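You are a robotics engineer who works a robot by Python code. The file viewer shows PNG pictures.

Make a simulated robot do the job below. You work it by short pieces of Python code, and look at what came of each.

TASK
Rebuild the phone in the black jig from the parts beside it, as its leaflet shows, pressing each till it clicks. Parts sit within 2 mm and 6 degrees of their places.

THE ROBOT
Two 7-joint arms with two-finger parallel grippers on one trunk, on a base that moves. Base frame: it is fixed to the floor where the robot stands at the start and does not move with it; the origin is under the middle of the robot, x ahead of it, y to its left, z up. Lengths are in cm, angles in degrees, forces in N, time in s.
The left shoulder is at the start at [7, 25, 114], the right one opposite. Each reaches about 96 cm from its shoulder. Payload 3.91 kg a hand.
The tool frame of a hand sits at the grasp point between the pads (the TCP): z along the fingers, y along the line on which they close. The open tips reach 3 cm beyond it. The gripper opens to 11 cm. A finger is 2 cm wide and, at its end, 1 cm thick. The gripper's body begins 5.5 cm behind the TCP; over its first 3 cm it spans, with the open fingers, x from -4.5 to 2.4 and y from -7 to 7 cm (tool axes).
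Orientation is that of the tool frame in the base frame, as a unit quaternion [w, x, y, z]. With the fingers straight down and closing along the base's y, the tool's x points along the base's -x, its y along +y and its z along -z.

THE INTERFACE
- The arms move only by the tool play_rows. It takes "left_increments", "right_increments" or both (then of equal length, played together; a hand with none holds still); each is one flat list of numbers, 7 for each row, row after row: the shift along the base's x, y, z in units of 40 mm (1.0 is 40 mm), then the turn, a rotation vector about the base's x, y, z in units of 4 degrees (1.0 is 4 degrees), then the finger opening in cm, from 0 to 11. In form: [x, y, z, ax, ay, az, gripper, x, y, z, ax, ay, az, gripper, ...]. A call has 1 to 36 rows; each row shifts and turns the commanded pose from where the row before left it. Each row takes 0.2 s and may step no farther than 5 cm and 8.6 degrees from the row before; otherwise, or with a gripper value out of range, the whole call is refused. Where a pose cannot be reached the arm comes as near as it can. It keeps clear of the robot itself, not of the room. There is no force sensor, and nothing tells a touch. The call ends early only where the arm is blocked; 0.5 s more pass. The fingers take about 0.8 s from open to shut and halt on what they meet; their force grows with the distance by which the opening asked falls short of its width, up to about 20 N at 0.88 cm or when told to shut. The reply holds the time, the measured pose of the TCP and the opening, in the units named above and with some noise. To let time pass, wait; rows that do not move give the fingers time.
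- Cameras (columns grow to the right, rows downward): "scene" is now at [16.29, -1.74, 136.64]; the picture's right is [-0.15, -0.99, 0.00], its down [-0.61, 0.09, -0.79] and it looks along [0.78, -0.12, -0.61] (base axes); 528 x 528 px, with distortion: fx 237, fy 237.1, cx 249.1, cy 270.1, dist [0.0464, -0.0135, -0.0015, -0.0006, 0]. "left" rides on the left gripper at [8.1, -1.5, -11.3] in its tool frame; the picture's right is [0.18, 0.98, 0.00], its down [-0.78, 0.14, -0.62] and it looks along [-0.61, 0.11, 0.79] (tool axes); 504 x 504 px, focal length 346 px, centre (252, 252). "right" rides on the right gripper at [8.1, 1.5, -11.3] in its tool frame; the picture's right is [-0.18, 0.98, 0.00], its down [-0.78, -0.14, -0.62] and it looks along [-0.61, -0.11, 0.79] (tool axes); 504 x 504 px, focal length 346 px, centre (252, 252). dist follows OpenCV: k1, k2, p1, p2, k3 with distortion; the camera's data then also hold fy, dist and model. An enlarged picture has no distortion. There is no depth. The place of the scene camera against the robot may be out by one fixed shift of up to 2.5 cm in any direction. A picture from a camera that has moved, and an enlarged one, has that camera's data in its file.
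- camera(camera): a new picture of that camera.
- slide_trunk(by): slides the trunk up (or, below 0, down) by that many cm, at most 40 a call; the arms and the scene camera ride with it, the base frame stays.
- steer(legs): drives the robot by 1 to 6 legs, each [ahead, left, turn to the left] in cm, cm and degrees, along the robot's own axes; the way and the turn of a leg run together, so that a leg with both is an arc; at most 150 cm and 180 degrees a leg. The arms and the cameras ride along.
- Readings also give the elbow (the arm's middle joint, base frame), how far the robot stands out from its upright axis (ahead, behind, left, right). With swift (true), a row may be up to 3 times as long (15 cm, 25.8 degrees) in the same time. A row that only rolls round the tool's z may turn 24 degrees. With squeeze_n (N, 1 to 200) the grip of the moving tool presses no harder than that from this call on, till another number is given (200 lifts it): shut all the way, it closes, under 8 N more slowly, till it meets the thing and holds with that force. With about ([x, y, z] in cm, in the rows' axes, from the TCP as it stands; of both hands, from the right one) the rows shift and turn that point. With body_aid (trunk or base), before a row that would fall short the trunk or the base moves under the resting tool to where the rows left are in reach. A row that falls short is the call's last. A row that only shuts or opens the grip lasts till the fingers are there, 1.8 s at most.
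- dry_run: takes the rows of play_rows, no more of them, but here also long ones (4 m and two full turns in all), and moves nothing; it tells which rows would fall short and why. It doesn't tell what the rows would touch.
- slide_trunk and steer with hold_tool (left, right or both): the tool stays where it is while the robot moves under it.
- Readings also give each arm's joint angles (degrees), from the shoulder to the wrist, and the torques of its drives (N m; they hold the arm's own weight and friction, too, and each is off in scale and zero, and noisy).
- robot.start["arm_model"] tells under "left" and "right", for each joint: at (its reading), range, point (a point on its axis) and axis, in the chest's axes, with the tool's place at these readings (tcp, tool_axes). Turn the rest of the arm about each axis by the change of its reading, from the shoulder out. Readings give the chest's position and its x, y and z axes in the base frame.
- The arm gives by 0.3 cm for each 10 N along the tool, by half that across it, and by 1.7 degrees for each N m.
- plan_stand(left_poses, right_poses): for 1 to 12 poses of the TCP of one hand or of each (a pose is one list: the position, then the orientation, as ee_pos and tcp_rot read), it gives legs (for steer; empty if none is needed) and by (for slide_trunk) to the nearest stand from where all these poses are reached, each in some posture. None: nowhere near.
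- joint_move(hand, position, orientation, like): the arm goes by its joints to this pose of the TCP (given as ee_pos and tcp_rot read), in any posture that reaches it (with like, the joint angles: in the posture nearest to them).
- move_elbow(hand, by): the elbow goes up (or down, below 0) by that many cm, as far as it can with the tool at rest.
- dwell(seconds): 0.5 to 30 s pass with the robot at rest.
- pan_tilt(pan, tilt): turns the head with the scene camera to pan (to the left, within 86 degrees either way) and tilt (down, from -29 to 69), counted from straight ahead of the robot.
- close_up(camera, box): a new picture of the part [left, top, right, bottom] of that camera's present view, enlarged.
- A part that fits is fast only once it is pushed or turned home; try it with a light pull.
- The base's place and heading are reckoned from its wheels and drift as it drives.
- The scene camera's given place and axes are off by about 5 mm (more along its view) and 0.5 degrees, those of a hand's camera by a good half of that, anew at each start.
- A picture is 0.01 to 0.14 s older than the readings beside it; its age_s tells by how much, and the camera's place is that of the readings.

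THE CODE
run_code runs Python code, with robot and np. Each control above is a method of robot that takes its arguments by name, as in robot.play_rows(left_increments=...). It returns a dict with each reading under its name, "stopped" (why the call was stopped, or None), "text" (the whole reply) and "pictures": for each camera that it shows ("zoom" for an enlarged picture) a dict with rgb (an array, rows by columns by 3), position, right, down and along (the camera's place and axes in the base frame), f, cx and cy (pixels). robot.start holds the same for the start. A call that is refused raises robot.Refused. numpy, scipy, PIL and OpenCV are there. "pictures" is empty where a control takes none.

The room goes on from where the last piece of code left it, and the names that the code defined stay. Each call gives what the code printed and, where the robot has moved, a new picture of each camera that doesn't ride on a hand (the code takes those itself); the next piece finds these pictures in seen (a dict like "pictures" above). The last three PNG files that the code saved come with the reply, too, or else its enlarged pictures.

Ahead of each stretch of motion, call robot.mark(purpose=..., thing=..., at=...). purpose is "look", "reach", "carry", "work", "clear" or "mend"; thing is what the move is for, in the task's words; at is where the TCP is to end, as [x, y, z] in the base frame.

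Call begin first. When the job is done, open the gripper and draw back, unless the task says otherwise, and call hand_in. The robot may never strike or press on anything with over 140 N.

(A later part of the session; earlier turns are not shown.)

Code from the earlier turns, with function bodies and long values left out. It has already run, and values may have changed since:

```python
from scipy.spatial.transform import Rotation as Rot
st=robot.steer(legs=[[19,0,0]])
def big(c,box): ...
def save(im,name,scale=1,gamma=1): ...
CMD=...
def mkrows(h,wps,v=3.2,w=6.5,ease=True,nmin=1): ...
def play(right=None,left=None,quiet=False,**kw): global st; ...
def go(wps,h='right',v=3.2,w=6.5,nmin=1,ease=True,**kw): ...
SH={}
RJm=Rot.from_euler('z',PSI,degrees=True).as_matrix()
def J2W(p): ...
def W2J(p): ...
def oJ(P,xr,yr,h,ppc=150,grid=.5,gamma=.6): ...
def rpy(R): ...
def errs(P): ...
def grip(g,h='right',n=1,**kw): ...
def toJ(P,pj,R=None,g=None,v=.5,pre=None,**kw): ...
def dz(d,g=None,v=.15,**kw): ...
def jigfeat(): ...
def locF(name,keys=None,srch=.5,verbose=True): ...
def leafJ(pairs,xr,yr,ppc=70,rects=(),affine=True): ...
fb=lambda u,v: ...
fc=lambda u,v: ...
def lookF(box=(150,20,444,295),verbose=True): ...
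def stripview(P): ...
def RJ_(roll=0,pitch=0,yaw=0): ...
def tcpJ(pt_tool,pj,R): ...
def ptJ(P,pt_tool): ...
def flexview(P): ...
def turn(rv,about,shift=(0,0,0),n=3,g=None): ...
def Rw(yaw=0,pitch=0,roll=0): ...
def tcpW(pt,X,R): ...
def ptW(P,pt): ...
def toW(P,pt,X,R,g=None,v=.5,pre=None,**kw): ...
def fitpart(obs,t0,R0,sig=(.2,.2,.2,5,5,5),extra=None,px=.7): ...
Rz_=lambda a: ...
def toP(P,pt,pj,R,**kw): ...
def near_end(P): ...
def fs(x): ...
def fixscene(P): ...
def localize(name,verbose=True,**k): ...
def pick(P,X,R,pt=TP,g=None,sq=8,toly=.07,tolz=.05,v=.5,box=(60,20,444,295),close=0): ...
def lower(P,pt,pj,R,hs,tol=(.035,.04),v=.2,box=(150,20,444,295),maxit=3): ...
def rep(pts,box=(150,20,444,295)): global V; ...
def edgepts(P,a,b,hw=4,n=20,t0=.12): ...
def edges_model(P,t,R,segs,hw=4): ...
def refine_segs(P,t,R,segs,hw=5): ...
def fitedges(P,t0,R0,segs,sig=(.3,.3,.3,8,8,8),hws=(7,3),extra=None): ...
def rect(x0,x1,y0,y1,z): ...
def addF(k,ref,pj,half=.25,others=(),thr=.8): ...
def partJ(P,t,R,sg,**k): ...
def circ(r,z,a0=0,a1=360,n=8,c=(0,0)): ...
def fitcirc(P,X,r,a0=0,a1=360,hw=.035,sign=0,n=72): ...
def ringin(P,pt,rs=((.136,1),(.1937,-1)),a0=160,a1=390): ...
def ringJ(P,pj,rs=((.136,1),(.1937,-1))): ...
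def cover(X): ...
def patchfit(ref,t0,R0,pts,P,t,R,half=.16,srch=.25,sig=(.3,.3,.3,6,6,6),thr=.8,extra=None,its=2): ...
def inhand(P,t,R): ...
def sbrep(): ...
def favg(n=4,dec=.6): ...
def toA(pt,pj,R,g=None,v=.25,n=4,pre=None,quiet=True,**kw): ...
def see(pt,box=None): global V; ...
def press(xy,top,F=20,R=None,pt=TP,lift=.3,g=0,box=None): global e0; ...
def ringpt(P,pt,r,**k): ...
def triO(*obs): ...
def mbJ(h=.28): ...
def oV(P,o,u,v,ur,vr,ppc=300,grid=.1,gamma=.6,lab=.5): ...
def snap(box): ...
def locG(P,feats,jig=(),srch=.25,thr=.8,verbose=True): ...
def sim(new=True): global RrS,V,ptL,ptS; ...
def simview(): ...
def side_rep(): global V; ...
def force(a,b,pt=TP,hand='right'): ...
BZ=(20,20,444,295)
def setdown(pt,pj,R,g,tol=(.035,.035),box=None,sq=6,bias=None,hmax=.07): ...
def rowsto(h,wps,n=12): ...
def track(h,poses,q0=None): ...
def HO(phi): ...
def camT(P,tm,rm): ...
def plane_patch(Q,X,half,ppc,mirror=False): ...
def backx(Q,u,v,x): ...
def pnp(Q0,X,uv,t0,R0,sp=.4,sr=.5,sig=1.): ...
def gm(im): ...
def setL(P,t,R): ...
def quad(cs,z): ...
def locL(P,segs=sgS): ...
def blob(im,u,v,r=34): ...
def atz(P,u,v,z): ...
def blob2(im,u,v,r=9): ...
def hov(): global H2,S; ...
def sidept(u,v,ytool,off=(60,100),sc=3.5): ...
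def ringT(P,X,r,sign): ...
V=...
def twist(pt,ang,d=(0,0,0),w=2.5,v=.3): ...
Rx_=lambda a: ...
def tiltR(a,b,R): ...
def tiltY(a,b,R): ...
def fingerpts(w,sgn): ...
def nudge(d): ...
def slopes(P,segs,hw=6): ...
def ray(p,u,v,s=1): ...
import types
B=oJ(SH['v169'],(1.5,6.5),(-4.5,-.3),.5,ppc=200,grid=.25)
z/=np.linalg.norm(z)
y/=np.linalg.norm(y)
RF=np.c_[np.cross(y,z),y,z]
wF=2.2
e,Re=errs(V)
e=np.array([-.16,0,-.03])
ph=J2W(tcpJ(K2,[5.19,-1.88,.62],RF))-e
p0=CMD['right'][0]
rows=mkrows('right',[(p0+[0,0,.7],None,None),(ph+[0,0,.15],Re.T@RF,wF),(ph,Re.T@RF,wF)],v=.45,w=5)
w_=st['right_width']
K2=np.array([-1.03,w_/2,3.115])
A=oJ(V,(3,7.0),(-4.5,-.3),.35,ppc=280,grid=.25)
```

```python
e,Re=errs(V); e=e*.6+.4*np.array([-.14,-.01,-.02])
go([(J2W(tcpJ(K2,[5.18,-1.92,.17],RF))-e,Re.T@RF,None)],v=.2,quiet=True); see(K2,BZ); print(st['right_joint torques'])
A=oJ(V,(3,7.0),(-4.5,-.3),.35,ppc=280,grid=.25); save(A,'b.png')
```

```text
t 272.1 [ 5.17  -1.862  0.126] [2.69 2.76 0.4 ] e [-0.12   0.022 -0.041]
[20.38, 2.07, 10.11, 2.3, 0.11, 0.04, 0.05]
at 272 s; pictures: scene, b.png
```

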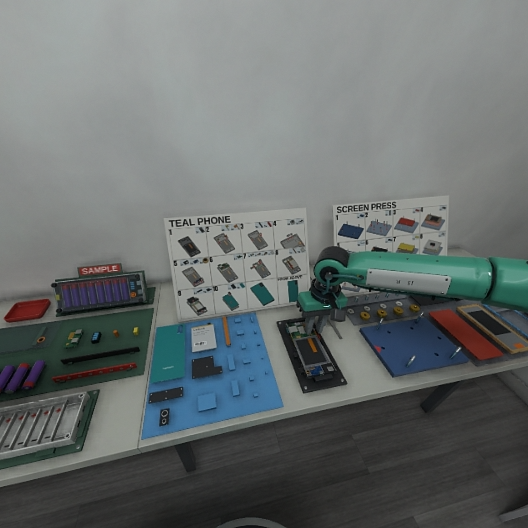

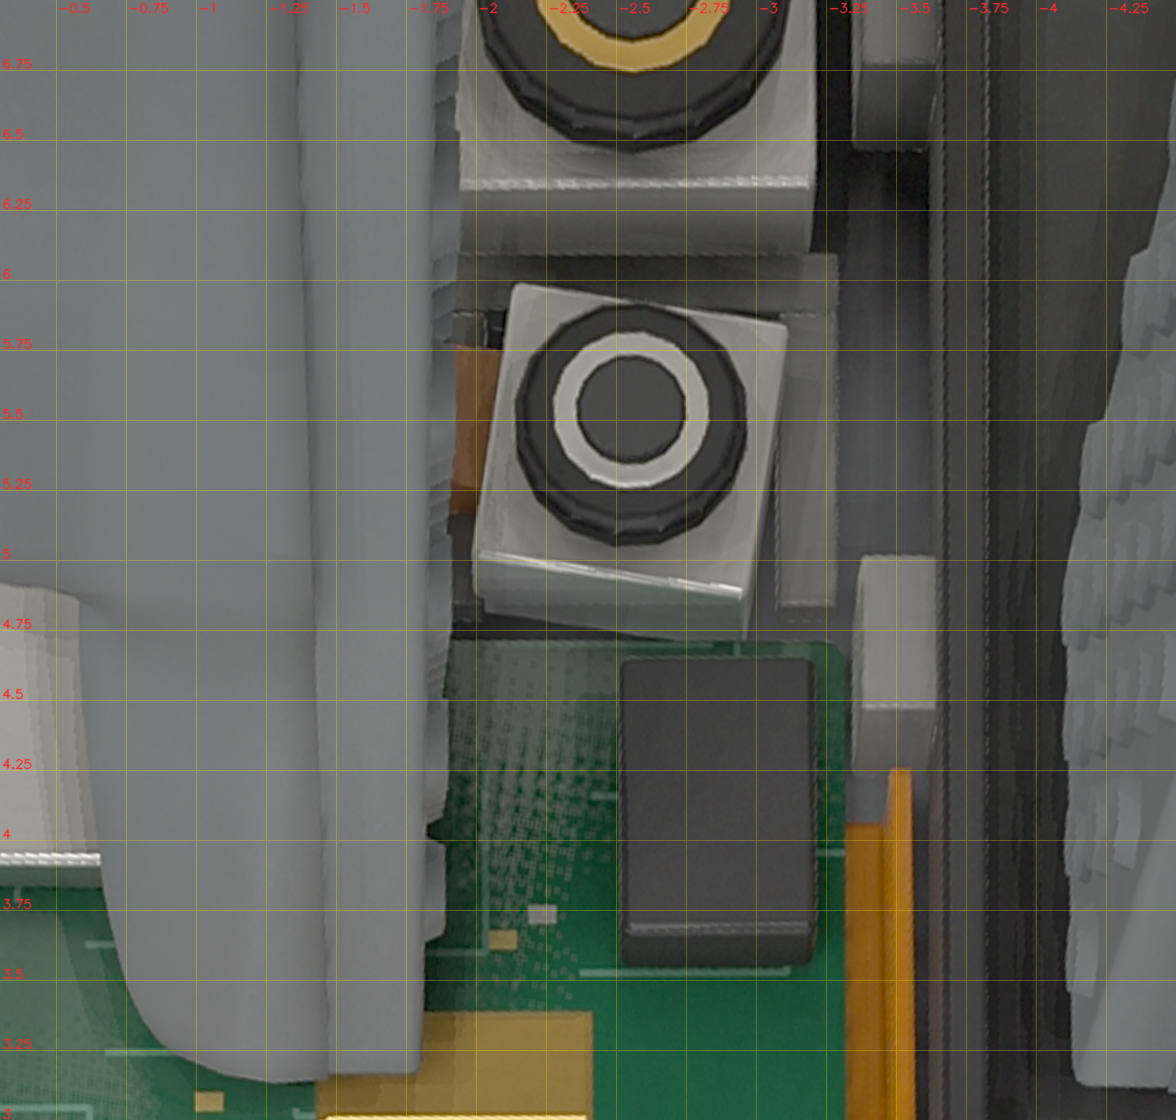

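```python
def yawcam(P,t=[5.43,-2.55,.355],yaw=-8.7):
    sg_=[((-.49,-.38,0),(-.49,.38,0)),((-.38,-.49,0),(.38,-.49,0)),((.49,-.42,0),(.49,-.25,0)),((.49,.25,0),(.49,.42,0))]
    return partJ(P,J2W(t),RJm@Rz_(yaw),sg_,hws=(8,4),sig=(.1,.1,.003,.3,.3,8))
yawcam(V)
def sq(n,g=0):
    global K2
    grip(g,squeeze_n=n,quiet=True); w_=st['right_width']; K2=np.array([-1.03,w_/2,3.115]); print('w',w_); see(K2,BZ); print(st['right_joint torques']); yawcam(V)
    A=oJ(V,(3,7.0),(-4.5,-.3),.35,ppc=280,grid=.25); save(A,'b.png')
sq(7)
```

```text
edges d [-0.008 -0.01   0.    -0.214 -1.148 -0.076] sd [0.002 0.001 0.003 0.268 0.126 0.159] res 0.35
part J [ 5.422 -2.559  0.355] [-0.1 -1.2 -8.8]
w 1.76
t 277.3 [ 5.146 -2.017  0.145] [2.6  2.9  0.62] e [-0.136  0.087 -0.008]
[20.04, 1.42, 9.93, 2.22, 0.15, -0.04, 0.06]
edges d [ 0.019 -0.016 -0.     0.903  1.719  0.92 ] sd [0.002 0.001 0.003 0.33  0.096 0.198] res 0.17
part J [ 5.448 -2.567  0.355] [ 0.7  1.8 -7.8]
at 279 s; pictures: scene, b.png
```

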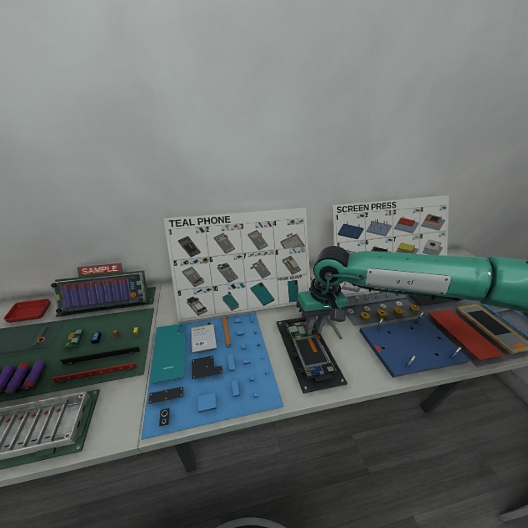

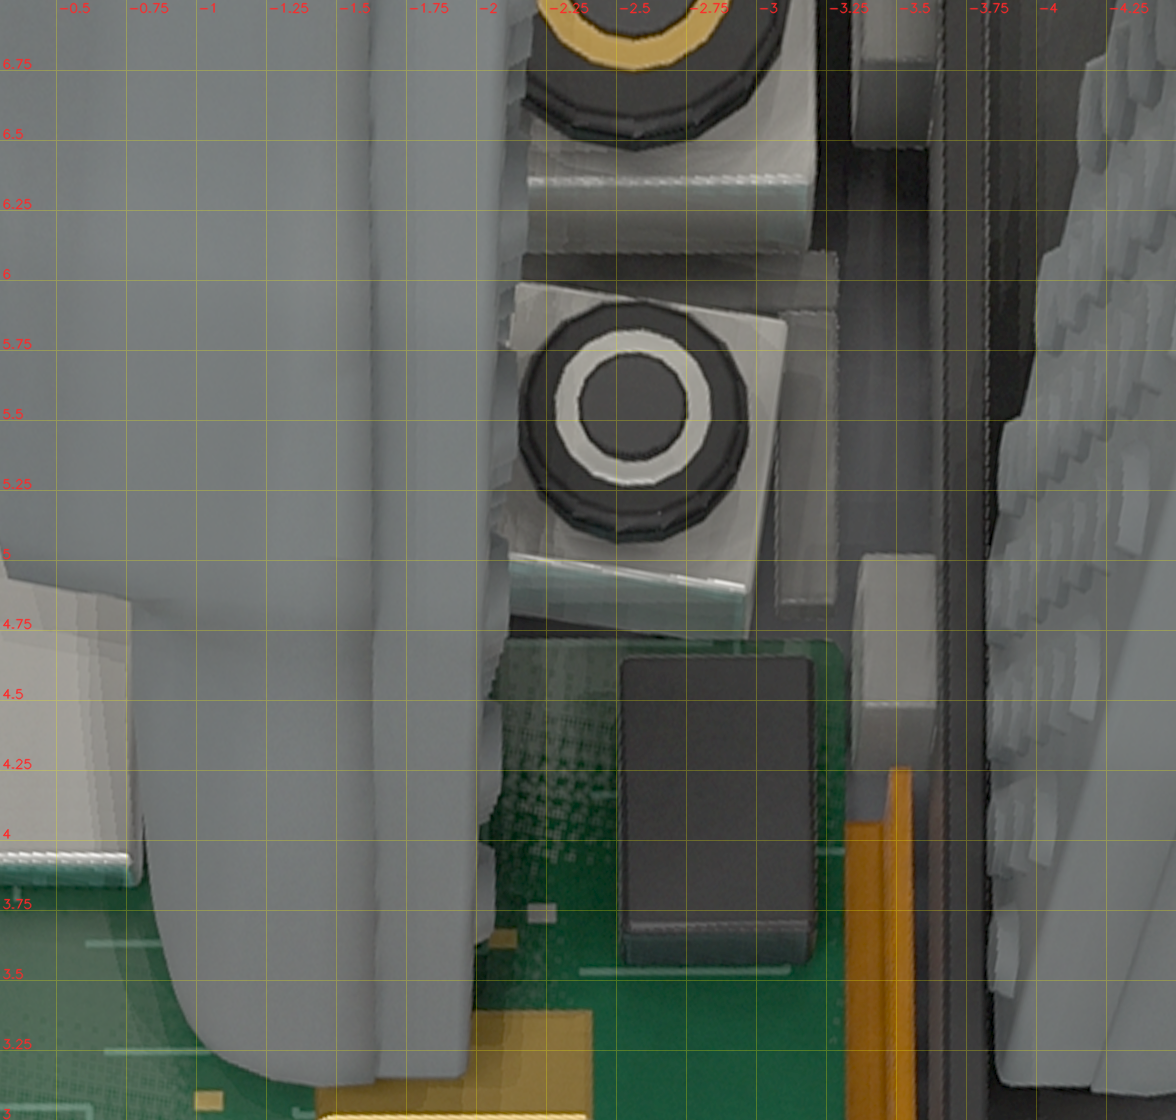

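```python
see(K2,BZ); yawcam(V,yaw=-7.5)
grip(0,squeeze_n=20,quiet=True); w_=st['right_width']; K2=np.array([-1.03,w_/2,3.115]); print('w',w_); see(K2,BZ); print(st['right_joint torques'])
A=oJ(V,(3,7.0),(-4.5,-.3),.35,ppc=280,grid=.25); save(A,'b.png'); yawcam(V,yaw=-6)
```

```text
t 277.3 [ 5.146 -2.017  0.145] [2.6  2.9  0.61] e [-0.136  0.087 -0.008]
edges d [ 0.019 -0.016 -0.     0.93   1.718 -0.247] sd [0.002 0.001 0.003 0.33  0.095 0.197] res 0.17
part J [ 5.448 -2.567  0.355] [ 0.8  1.8 -7.7]
w 1.69
t 284.5 [ 5.138 -2.067  0.144] [2.63 2.92 0.89] e [-0.137  0.067 -0.008]
[19.94, 1.34, 9.97, 2.41, 0.2, 0.03, 0.09]
edges d [ 0.031 -0.026 -0.     1.759  1.725  0.171] sd [0.002 0.001 0.003 0.337 0.093 0.202] res 0.17
part J [ 5.459 -2.577  0.355] [ 1.7  1.8 -5.8]
at 286 s; pictures: scene, b.png
```

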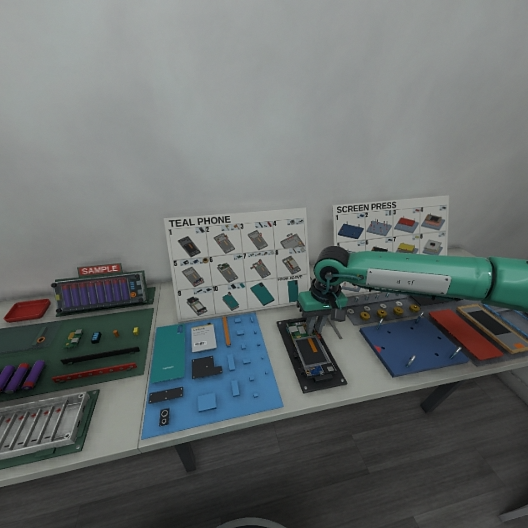

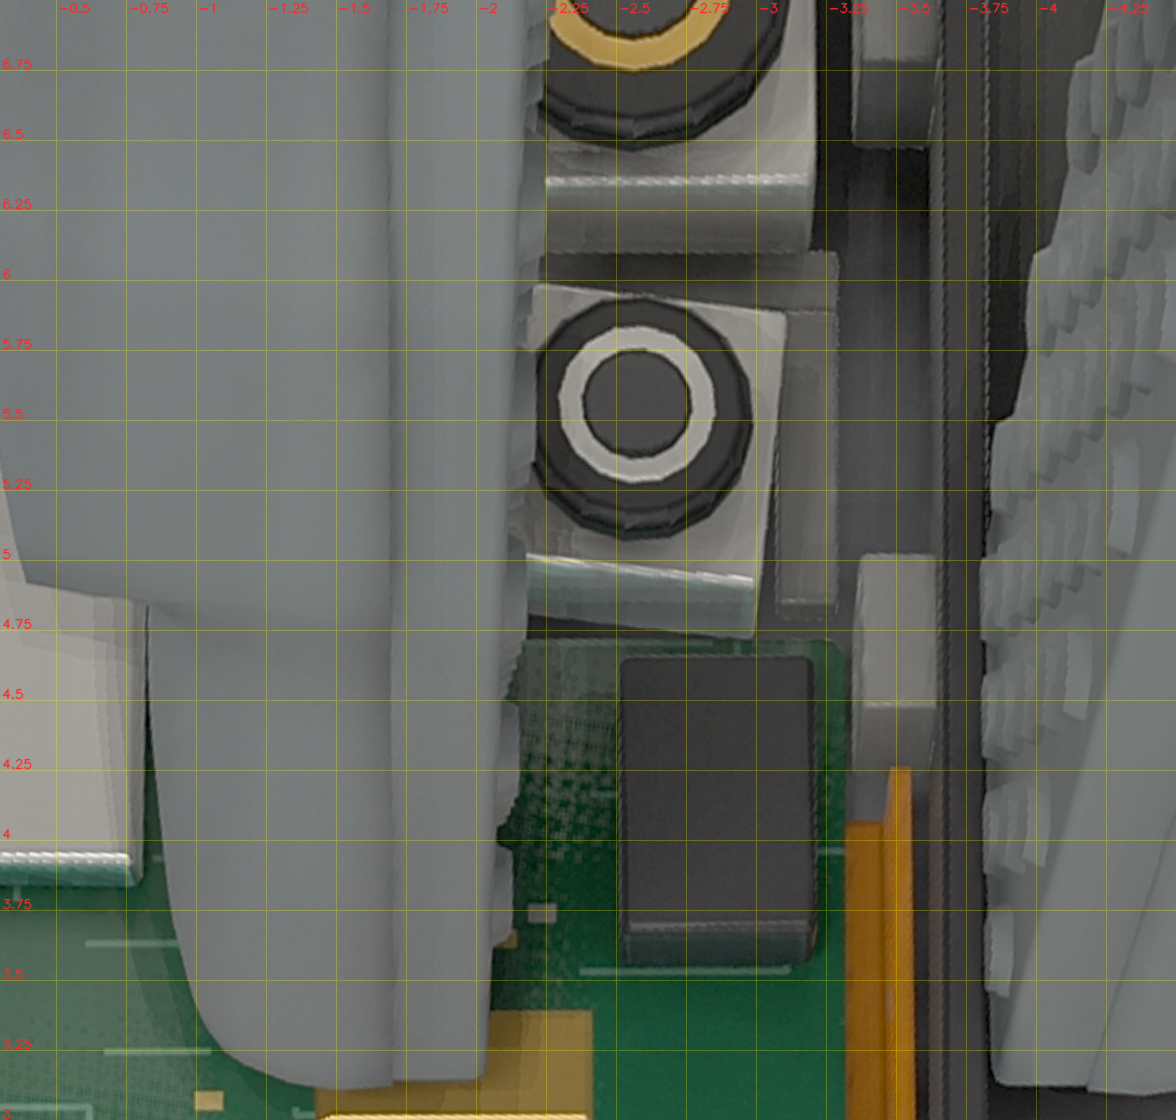

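```python
BQ=(120,40,404,250)
grip(0,squeeze_n=2,quiet=True); w_=st['right_width']; K2=np.array([-1.03,w_/2,3.115]); print('w',w_); see(K2,BQ); print(st['right_joint torques'])
A=oJ(V,(3,7.0),(-4.5,-.3),.35,ppc=280,grid=.25); save(A,'b.png'); yawcam(V,yaw=-7)
```

```text
w 1.78
t 288.5 [ 5.117 -2.004  0.141] [2.47 2.98 0.94] e [-0.155  0.092 -0.009]
[19.57, 1.18, 9.85, 2.0, -0.04, 0.05, 0.01]
edges d [ 0.016 -0.016 -0.     0.553  1.618 -1.2  ] sd [0.002 0.001 0.003 0.301 0.102 0.179] res 0.24
part J [ 5.445 -2.567  0.355] [ 0.4  1.7 -8.2]
at 289 s; pictures: scene, b.png
```

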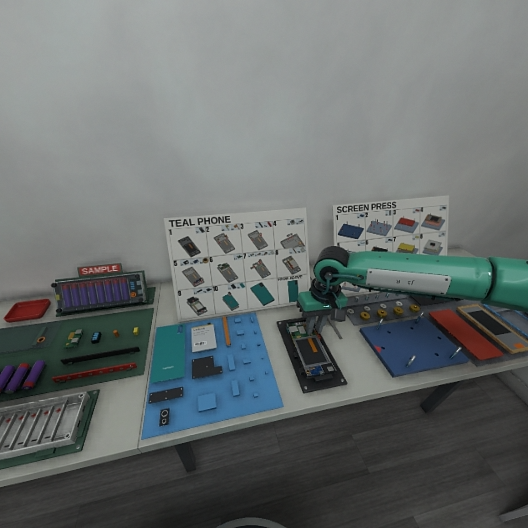

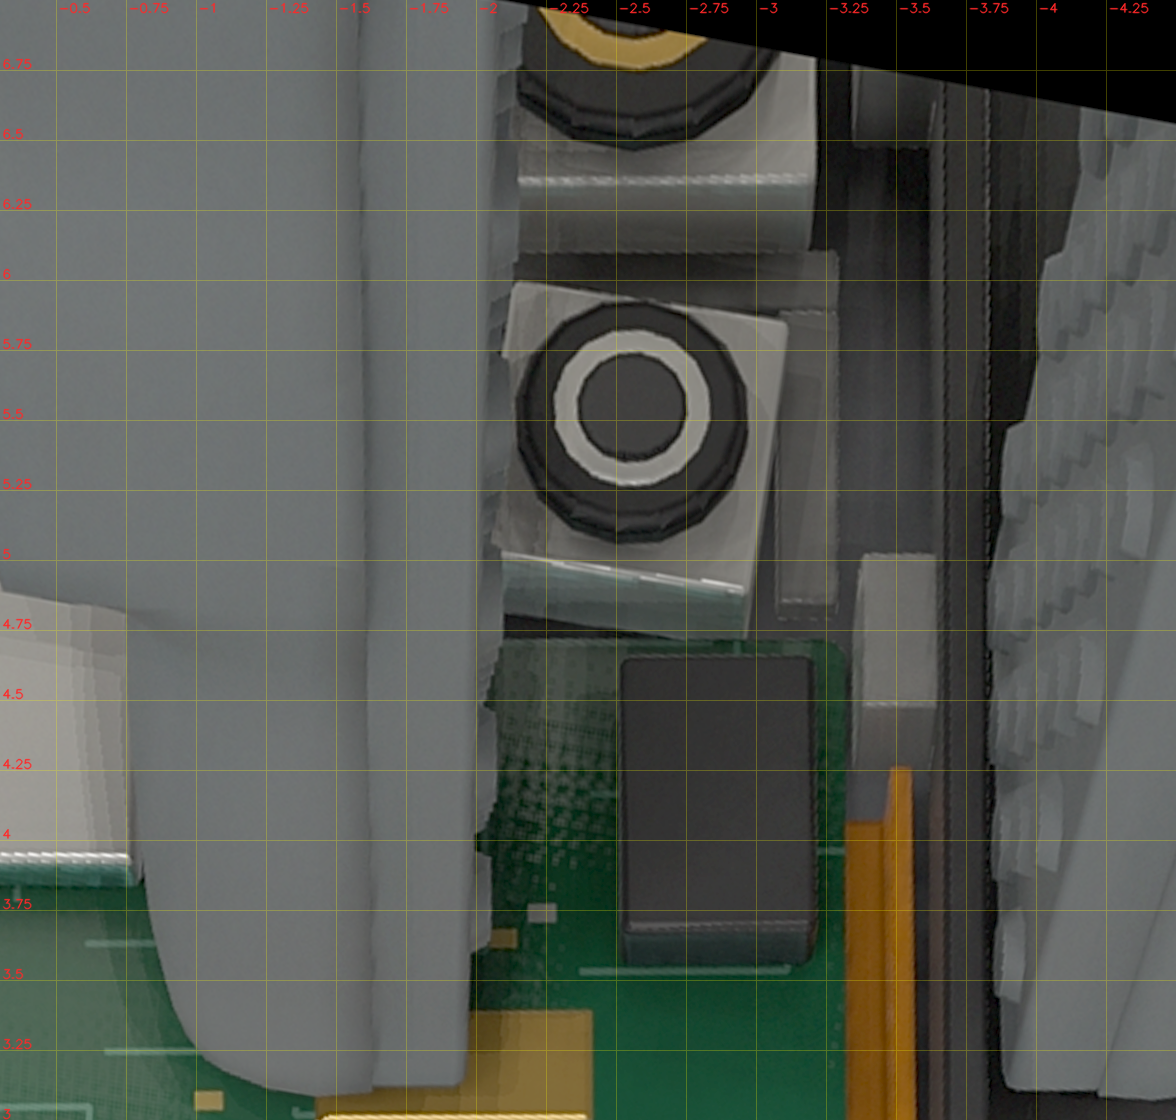

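```python
def tiltZ(a,b):
    z=RJm@np.array([a,b,-1.]); z/=np.linalg.norm(z); y=RJm@np.array([0,1,b]); y/=np.linalg.norm(y); return np.c_[np.cross(y,z),y,z]
e,Re=errs(V); e=np.array([-.135,.03,-.02]); K2=np.array([-1.03,1.05,3.115])
grip(2.1,squeeze_n=20,quiet=True)
go([(J2W(tcpJ(K2,[5.2,-1.88,.15],tiltZ(0,.015)))-e,Re.T@tiltZ(0,.015),None)],v=.2,w=2,quiet=True)
K2=np.array([-1.03,st['right_width']/2,3.115]); see(K2,BQ); print(st['right_width'],ptJ(V,K2*[-1,1,1]))
A=oJ(V,(3,6.5),(-4.5,-.3),.35,ppc=280,grid=.25); save(A,'b.png')
```

```text
t 293.3 [ 5.181 -1.854  0.165] [ 0.91 -0.33 -0.45] e [-0.182  0.059 -0.012]
2.1 [ 3.121 -1.837  0.153]
at 293 s; pictures: scene, b.png
```

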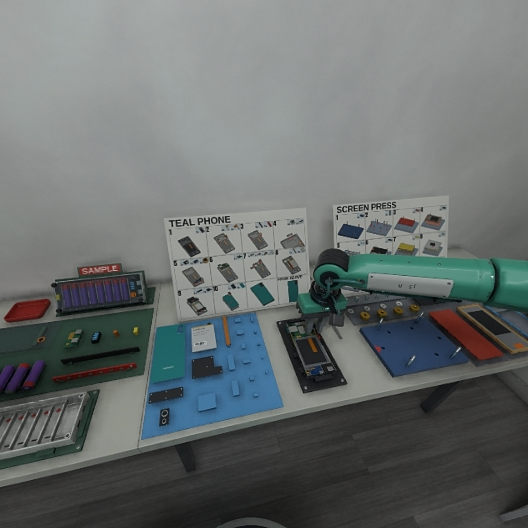

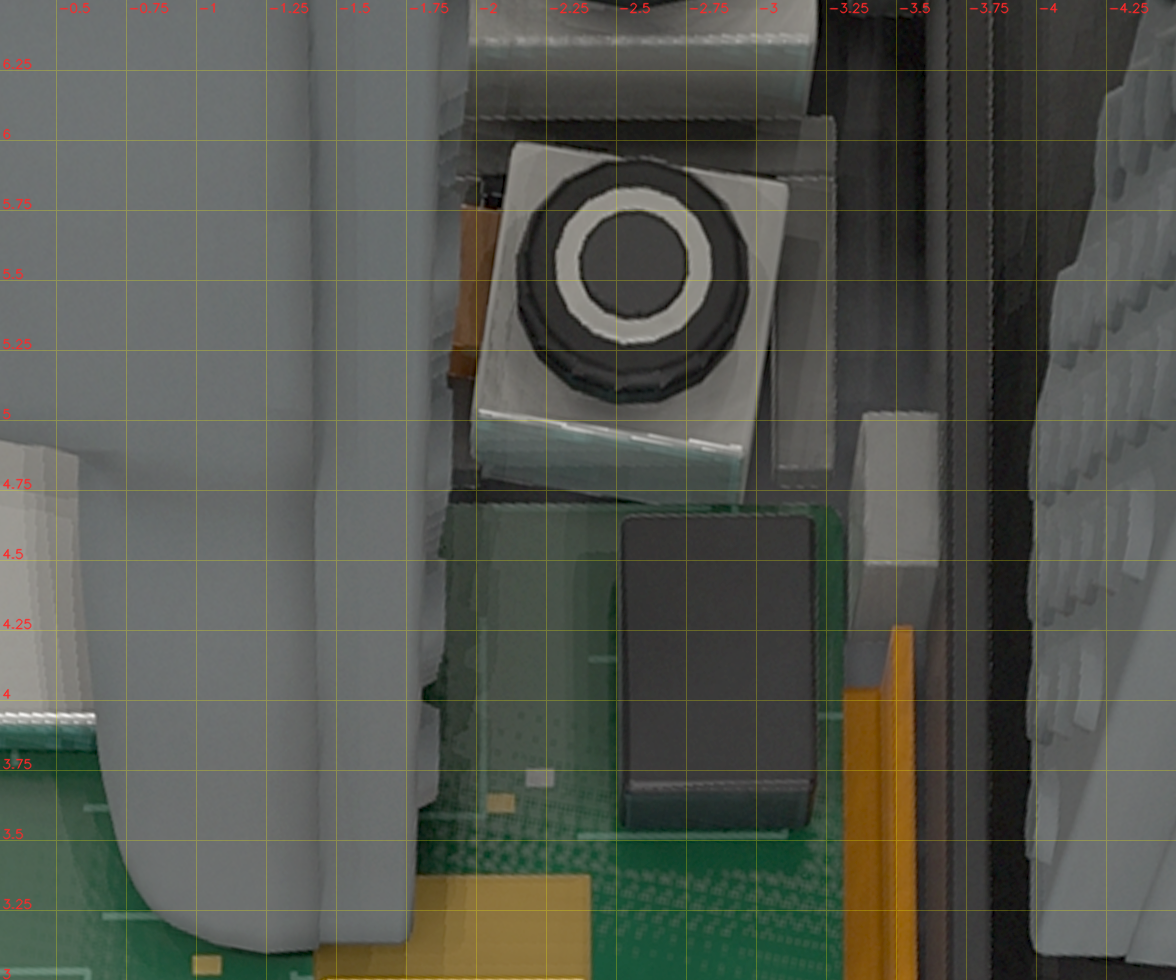

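```python
Ry_=lambda a:Rot.from_euler('y',a,degrees=True).as_matrix()
grip(0,squeeze_n=7,quiet=True); print(st['right_width'])
HEEL=np.array([1.03,.87,3.115])
def rock(ang,dh=0,**kw):
    p,R_,g=CMD['right']; c=p+R_@HEEL; R2=RJm@Ry_(-ang)@RJm.T@R_
    return (c+[0,0,dh]-R2@HEEL,R2,None)
p0,R0_,_=CMD['right']; wp=rock(4,-.55)
go([(p0+[0,0,-.55],None,None),wp],v=.25,w=1.2,quiet=True,squeeze_n=20)
def chk(yaw=-6):
    global K2
    K2=np.array([-1.03,st['right_width']/2,3.115]); see(K2,BQ); print('w',st['right_width'],'heel',ptJ(V,K2*[-1,1,1]),st['right_joint torques'])
    A=oJ(V,(3,6.5),(-4.5,-.3),.35,ppc=280,grid=.25); save(A,'b.png'); yawcam(V,yaw=yaw)
chk()
```

```text
1.78
t 300.4 [ 5.245 -2.079  0.254] [ 0.85 -4.26 -0.1 ] e [-0.099  0.035  0.491]
w 1.7 heel [ 3.191 -2.076  0.101] [14.4, -0.25, 6.66, 2.14, 0.06, -0.84, 0.06]
edges d [ 0.033 -0.027 -0.     0.901  1.262 -0.455] sd [0.002 0.001 0.003 0.269 0.079 0.201] res 0.14
part J [ 5.461 -2.579  0.355] [ 0.8  1.3 -6.4]
at 301 s; pictures: scene, b.png
```

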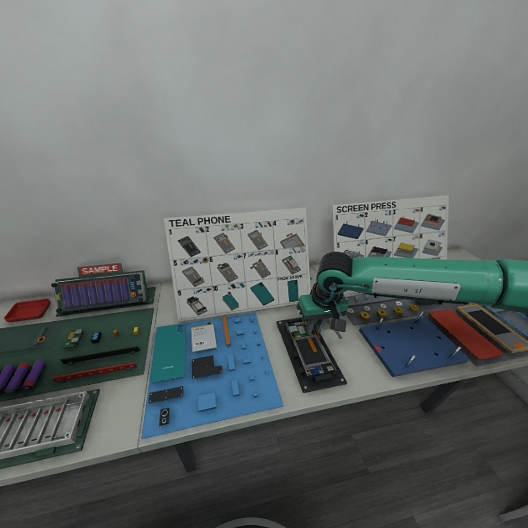

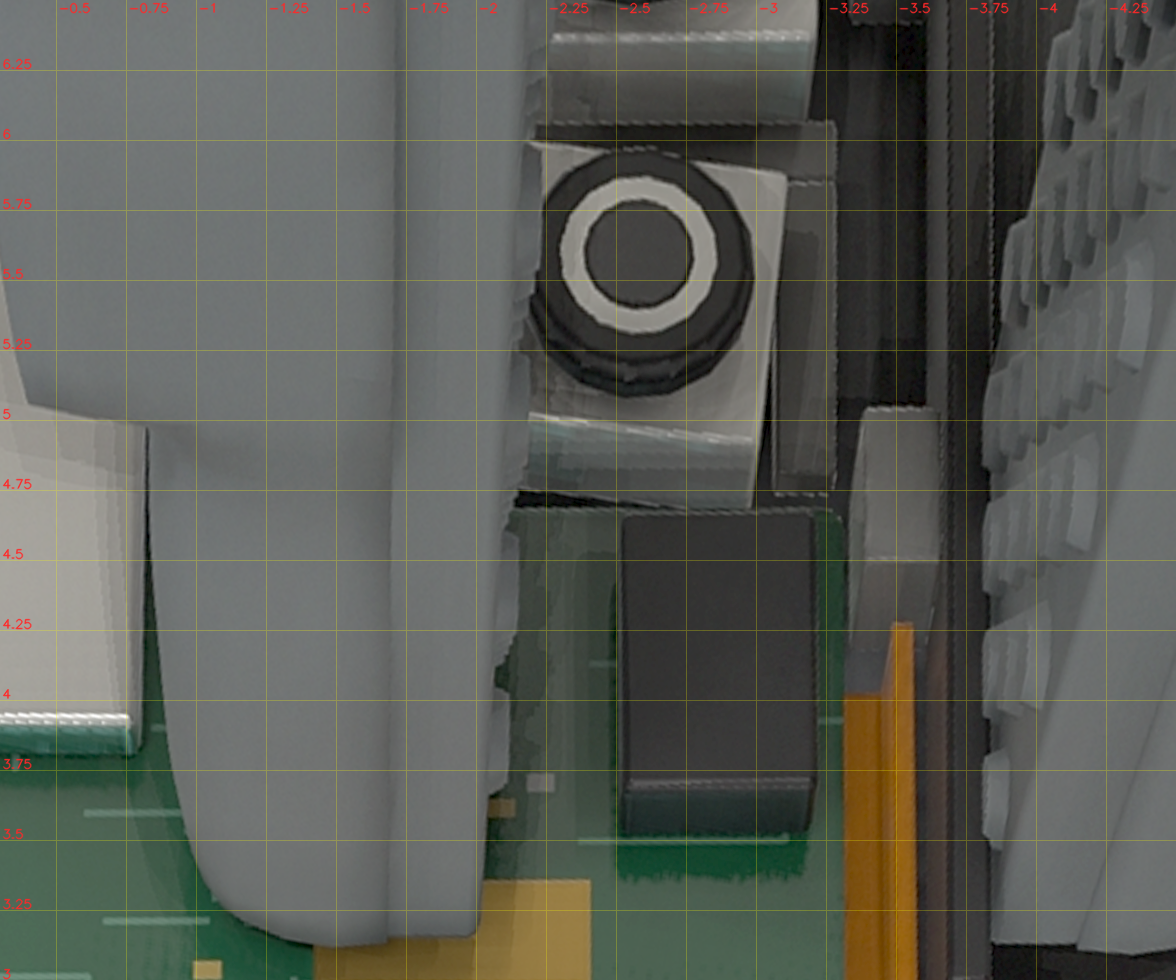

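```python
wp=rock(-4.2,+.5); 
go([wp,(wp[0]+RJm@[0,-.9,0],None,None)],v=.25,w=1.5,quiet=True,squeeze_n=20)
chk(-4)
print(rpy(RJm.T@V['T'][1]),rpy(RJm.T@V['tcp'][1]), W2J(V['tcp'][0]),W2J(V['T'][0]))
```

```text
t 304.9 [ 5.218 -2.639  0.167] [ 1.55 -0.21 -0.  ] e [-0.168  0.612  0.046]
w 1.14 heel [ 3.158 -2.639  0.159] [18.91, 6.78, 8.2, -0.62, -1.15, 1.9, 0.0]
edges d [-0.009 -0.055 -0.    17.69   5.102  3.204] sd [0.003 0.001 0.003 0.347 0.232 0.194] res 1.29
part J [ 5.418 -2.605  0.355] [17.8  4.9 -0. ]
[ 1.55 -0.21 -0.  ] [ 1.48 -0.6  -1.16] [ 4.118 -3.375  3.34 ] [ 4.177 -3.293  3.262]
at 306 s; pictures: scene, b.png
```

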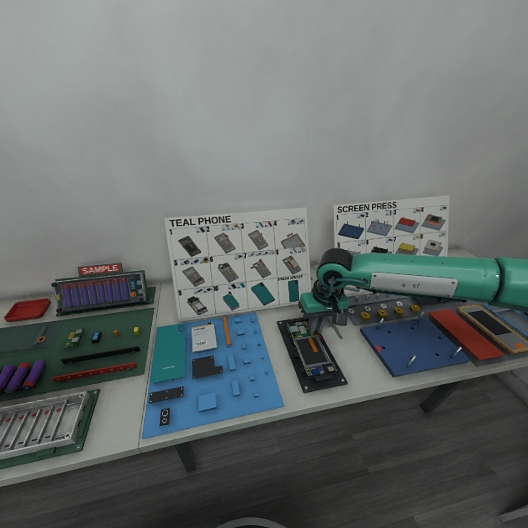

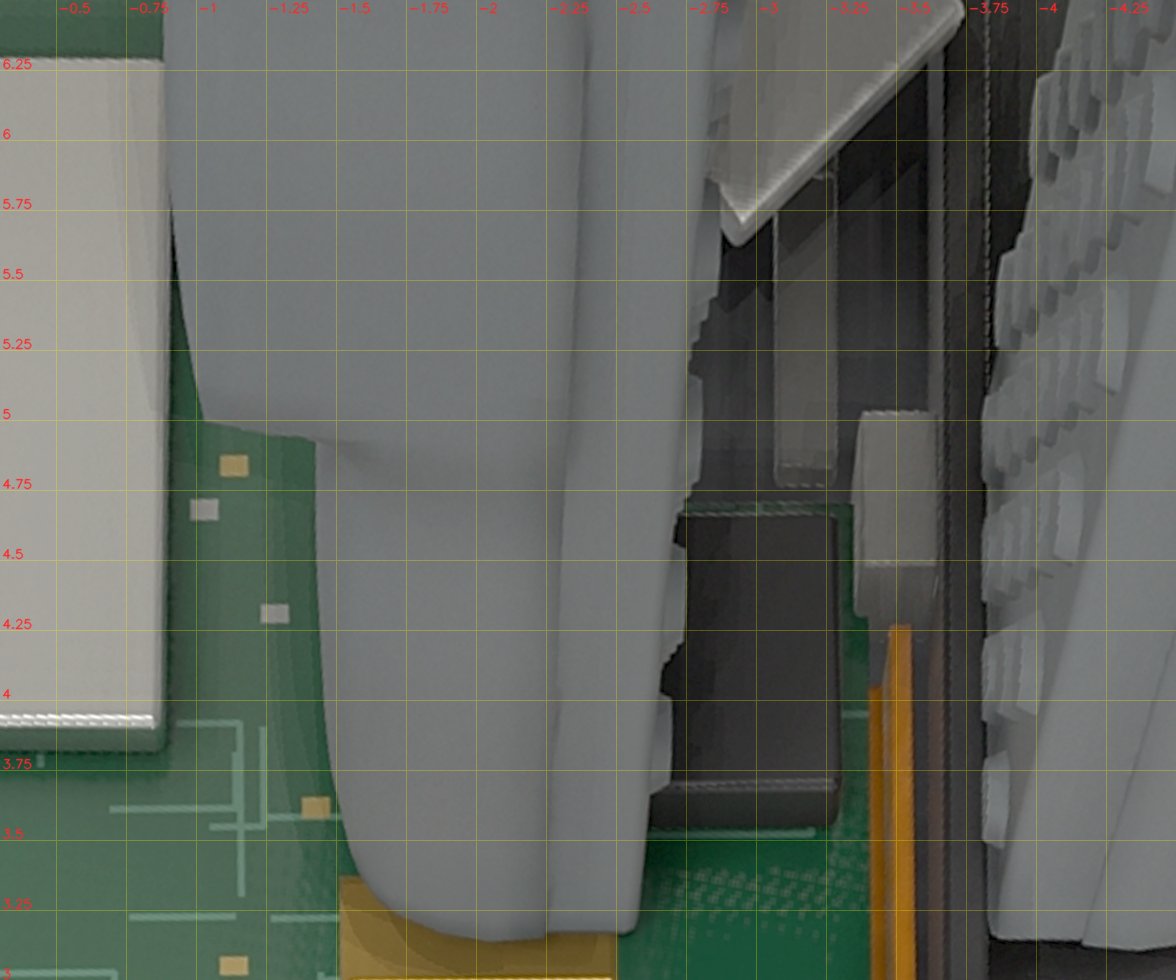

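```python
go([(CMD['right'][0]+RJm@[0,.62,0],None,0)],v=.3,quiet=True,squeeze_n=2)
grip(1.6,quiet=True)
K2=np.array([-1.03,st['right_width']/2,3.115]); see(K2,BZ); print(st['right_width'],st['right_joint torques'])
save(V['rgb'][400:1400,800:2000],'a.png',scale=1.4,gamma=.65)
S=fixscene(big('scene',[290,316,326,352])); save(S['rgb'],'b.png',scale=1200/S['rgb'].shape[1],gamma=.6)
```

```text
t 309.2 [ 5.207 -2.346  0.143] [ 0.88  0.01 -0.13] e [-0.145  0.125  0.031]
1.54 [19.06, 0.8, 9.11, 1.84, 0.08, 0.06, -0.03]
at 309 s; pictures: scene, a.png, b.png
```

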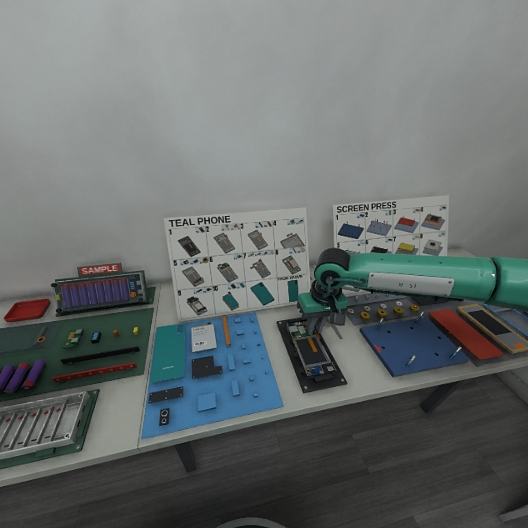

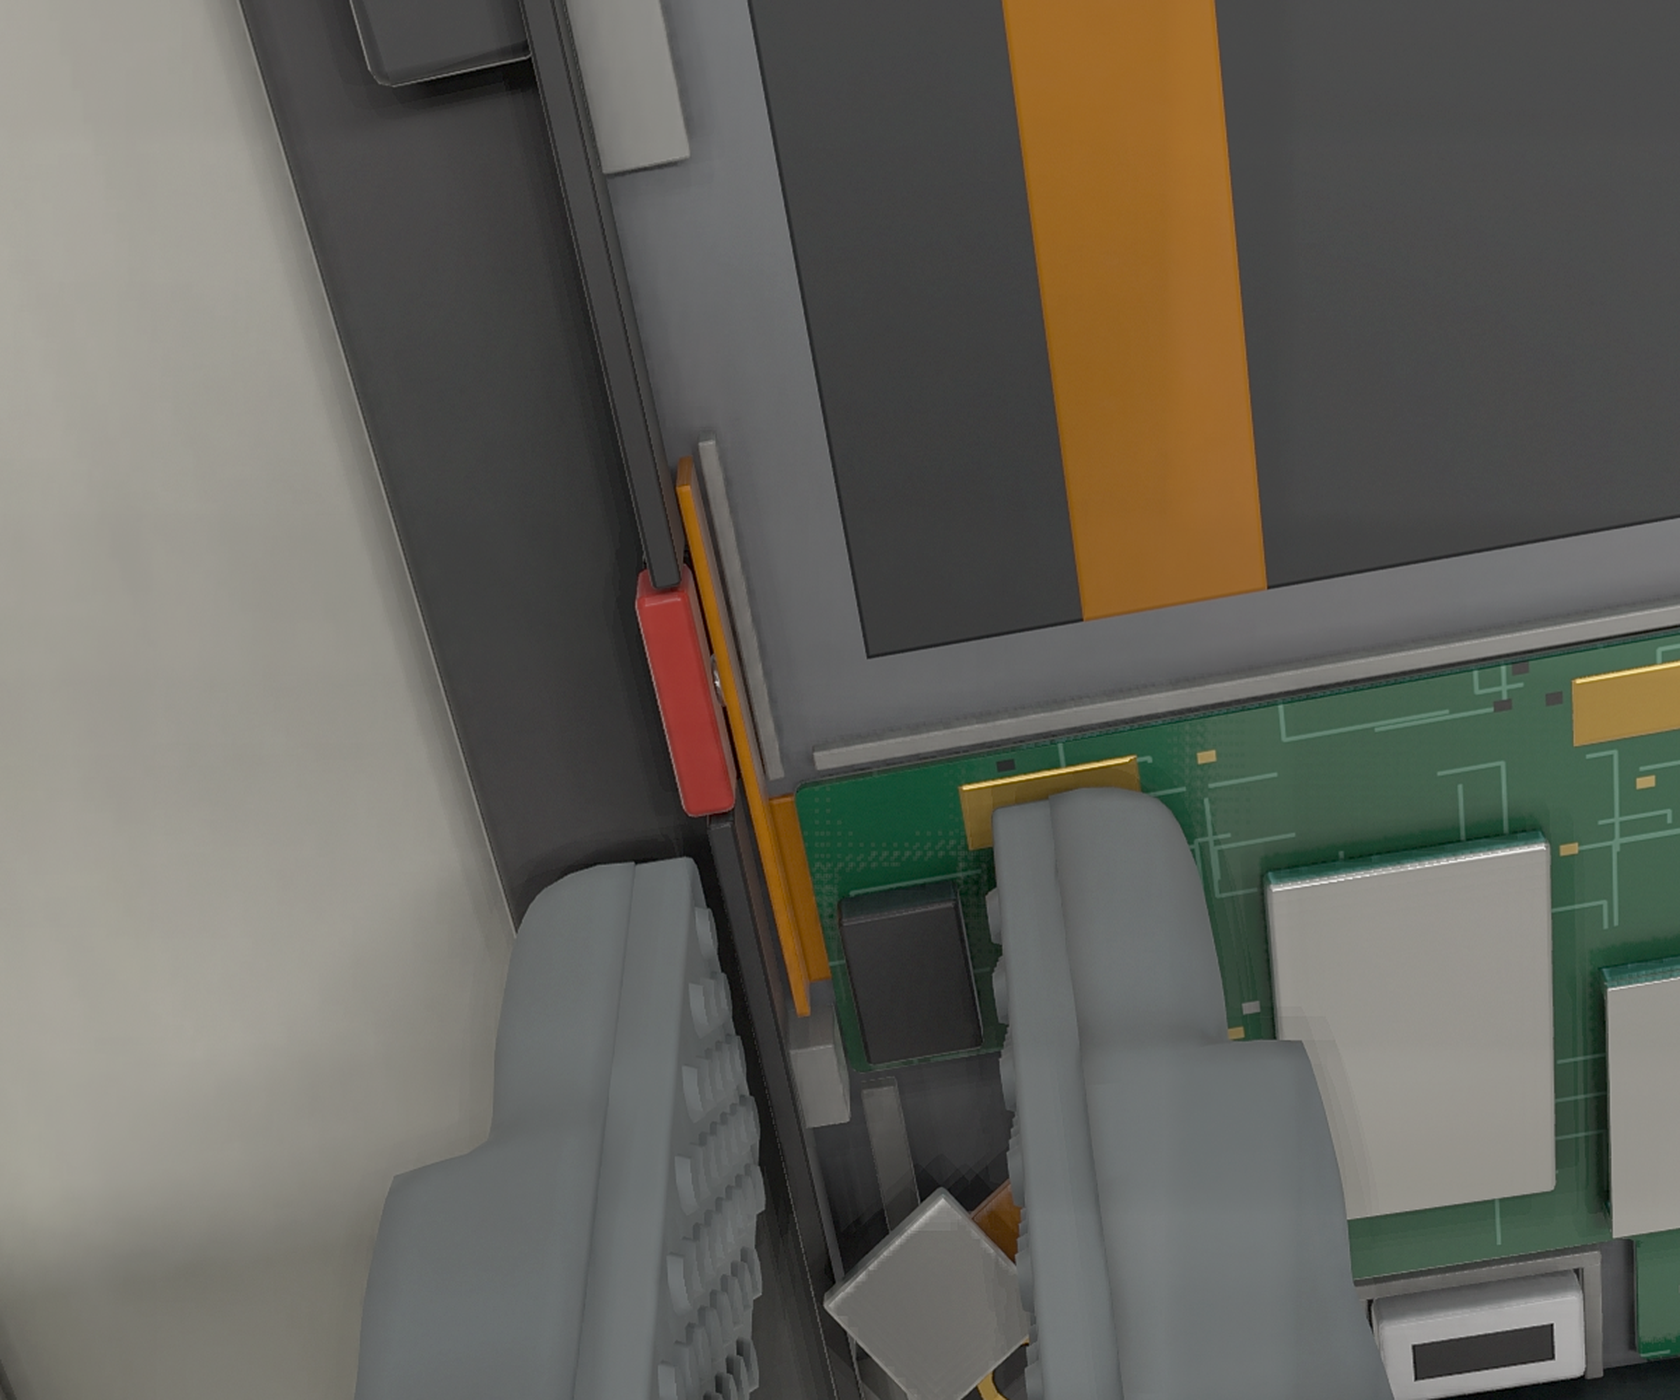

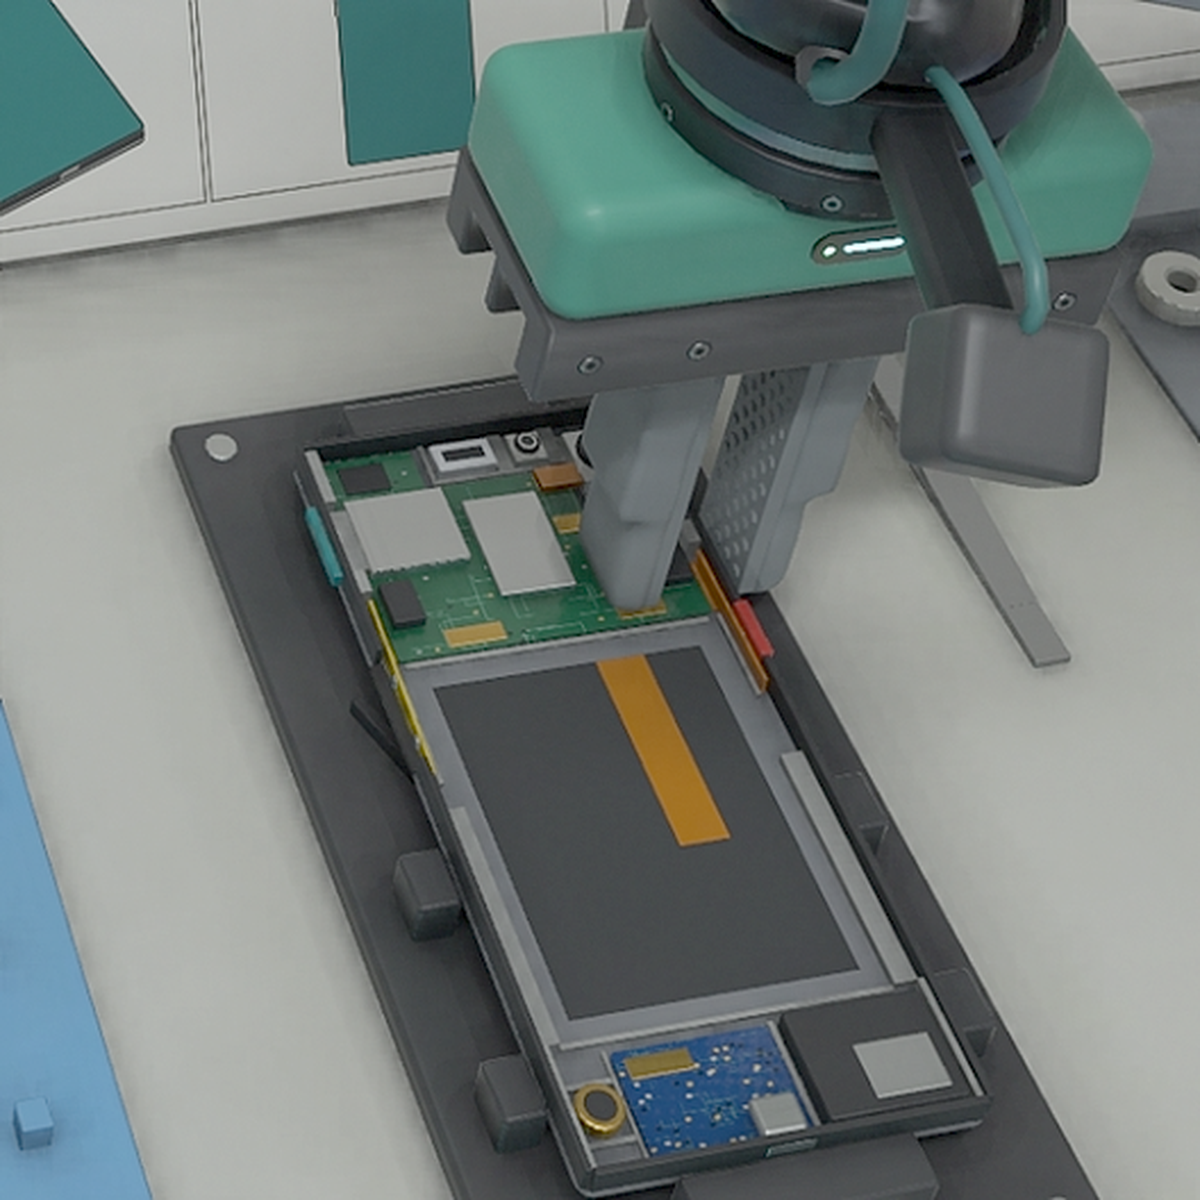

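```python
Vx=lookF((0,0,504,330),verbose=True)
save(Vx['rgb'],'a.png',scale=.62,gamma=.6)
Sx=fixscene(big('scene',[290,330,322,362])); save(Sx['rgb'],'b.png',scale=1300/Sx['rgb'].shape[1],gamma=.5)
save(oJ(Vx,(-3,8.5),(-4.5,6),.14,ppc=130,grid=.5),'c.png')
```

```text
v194 frame: n 16 res 0.9 J [ 4.178 -3.162  3.243] rpy [ 0.91  0.03 -0.12] d prior [ 0.18  0.02 -0.03  0.02  0.3   0.83]
at 309 s; pictures: a.png, b.png, c.png
```

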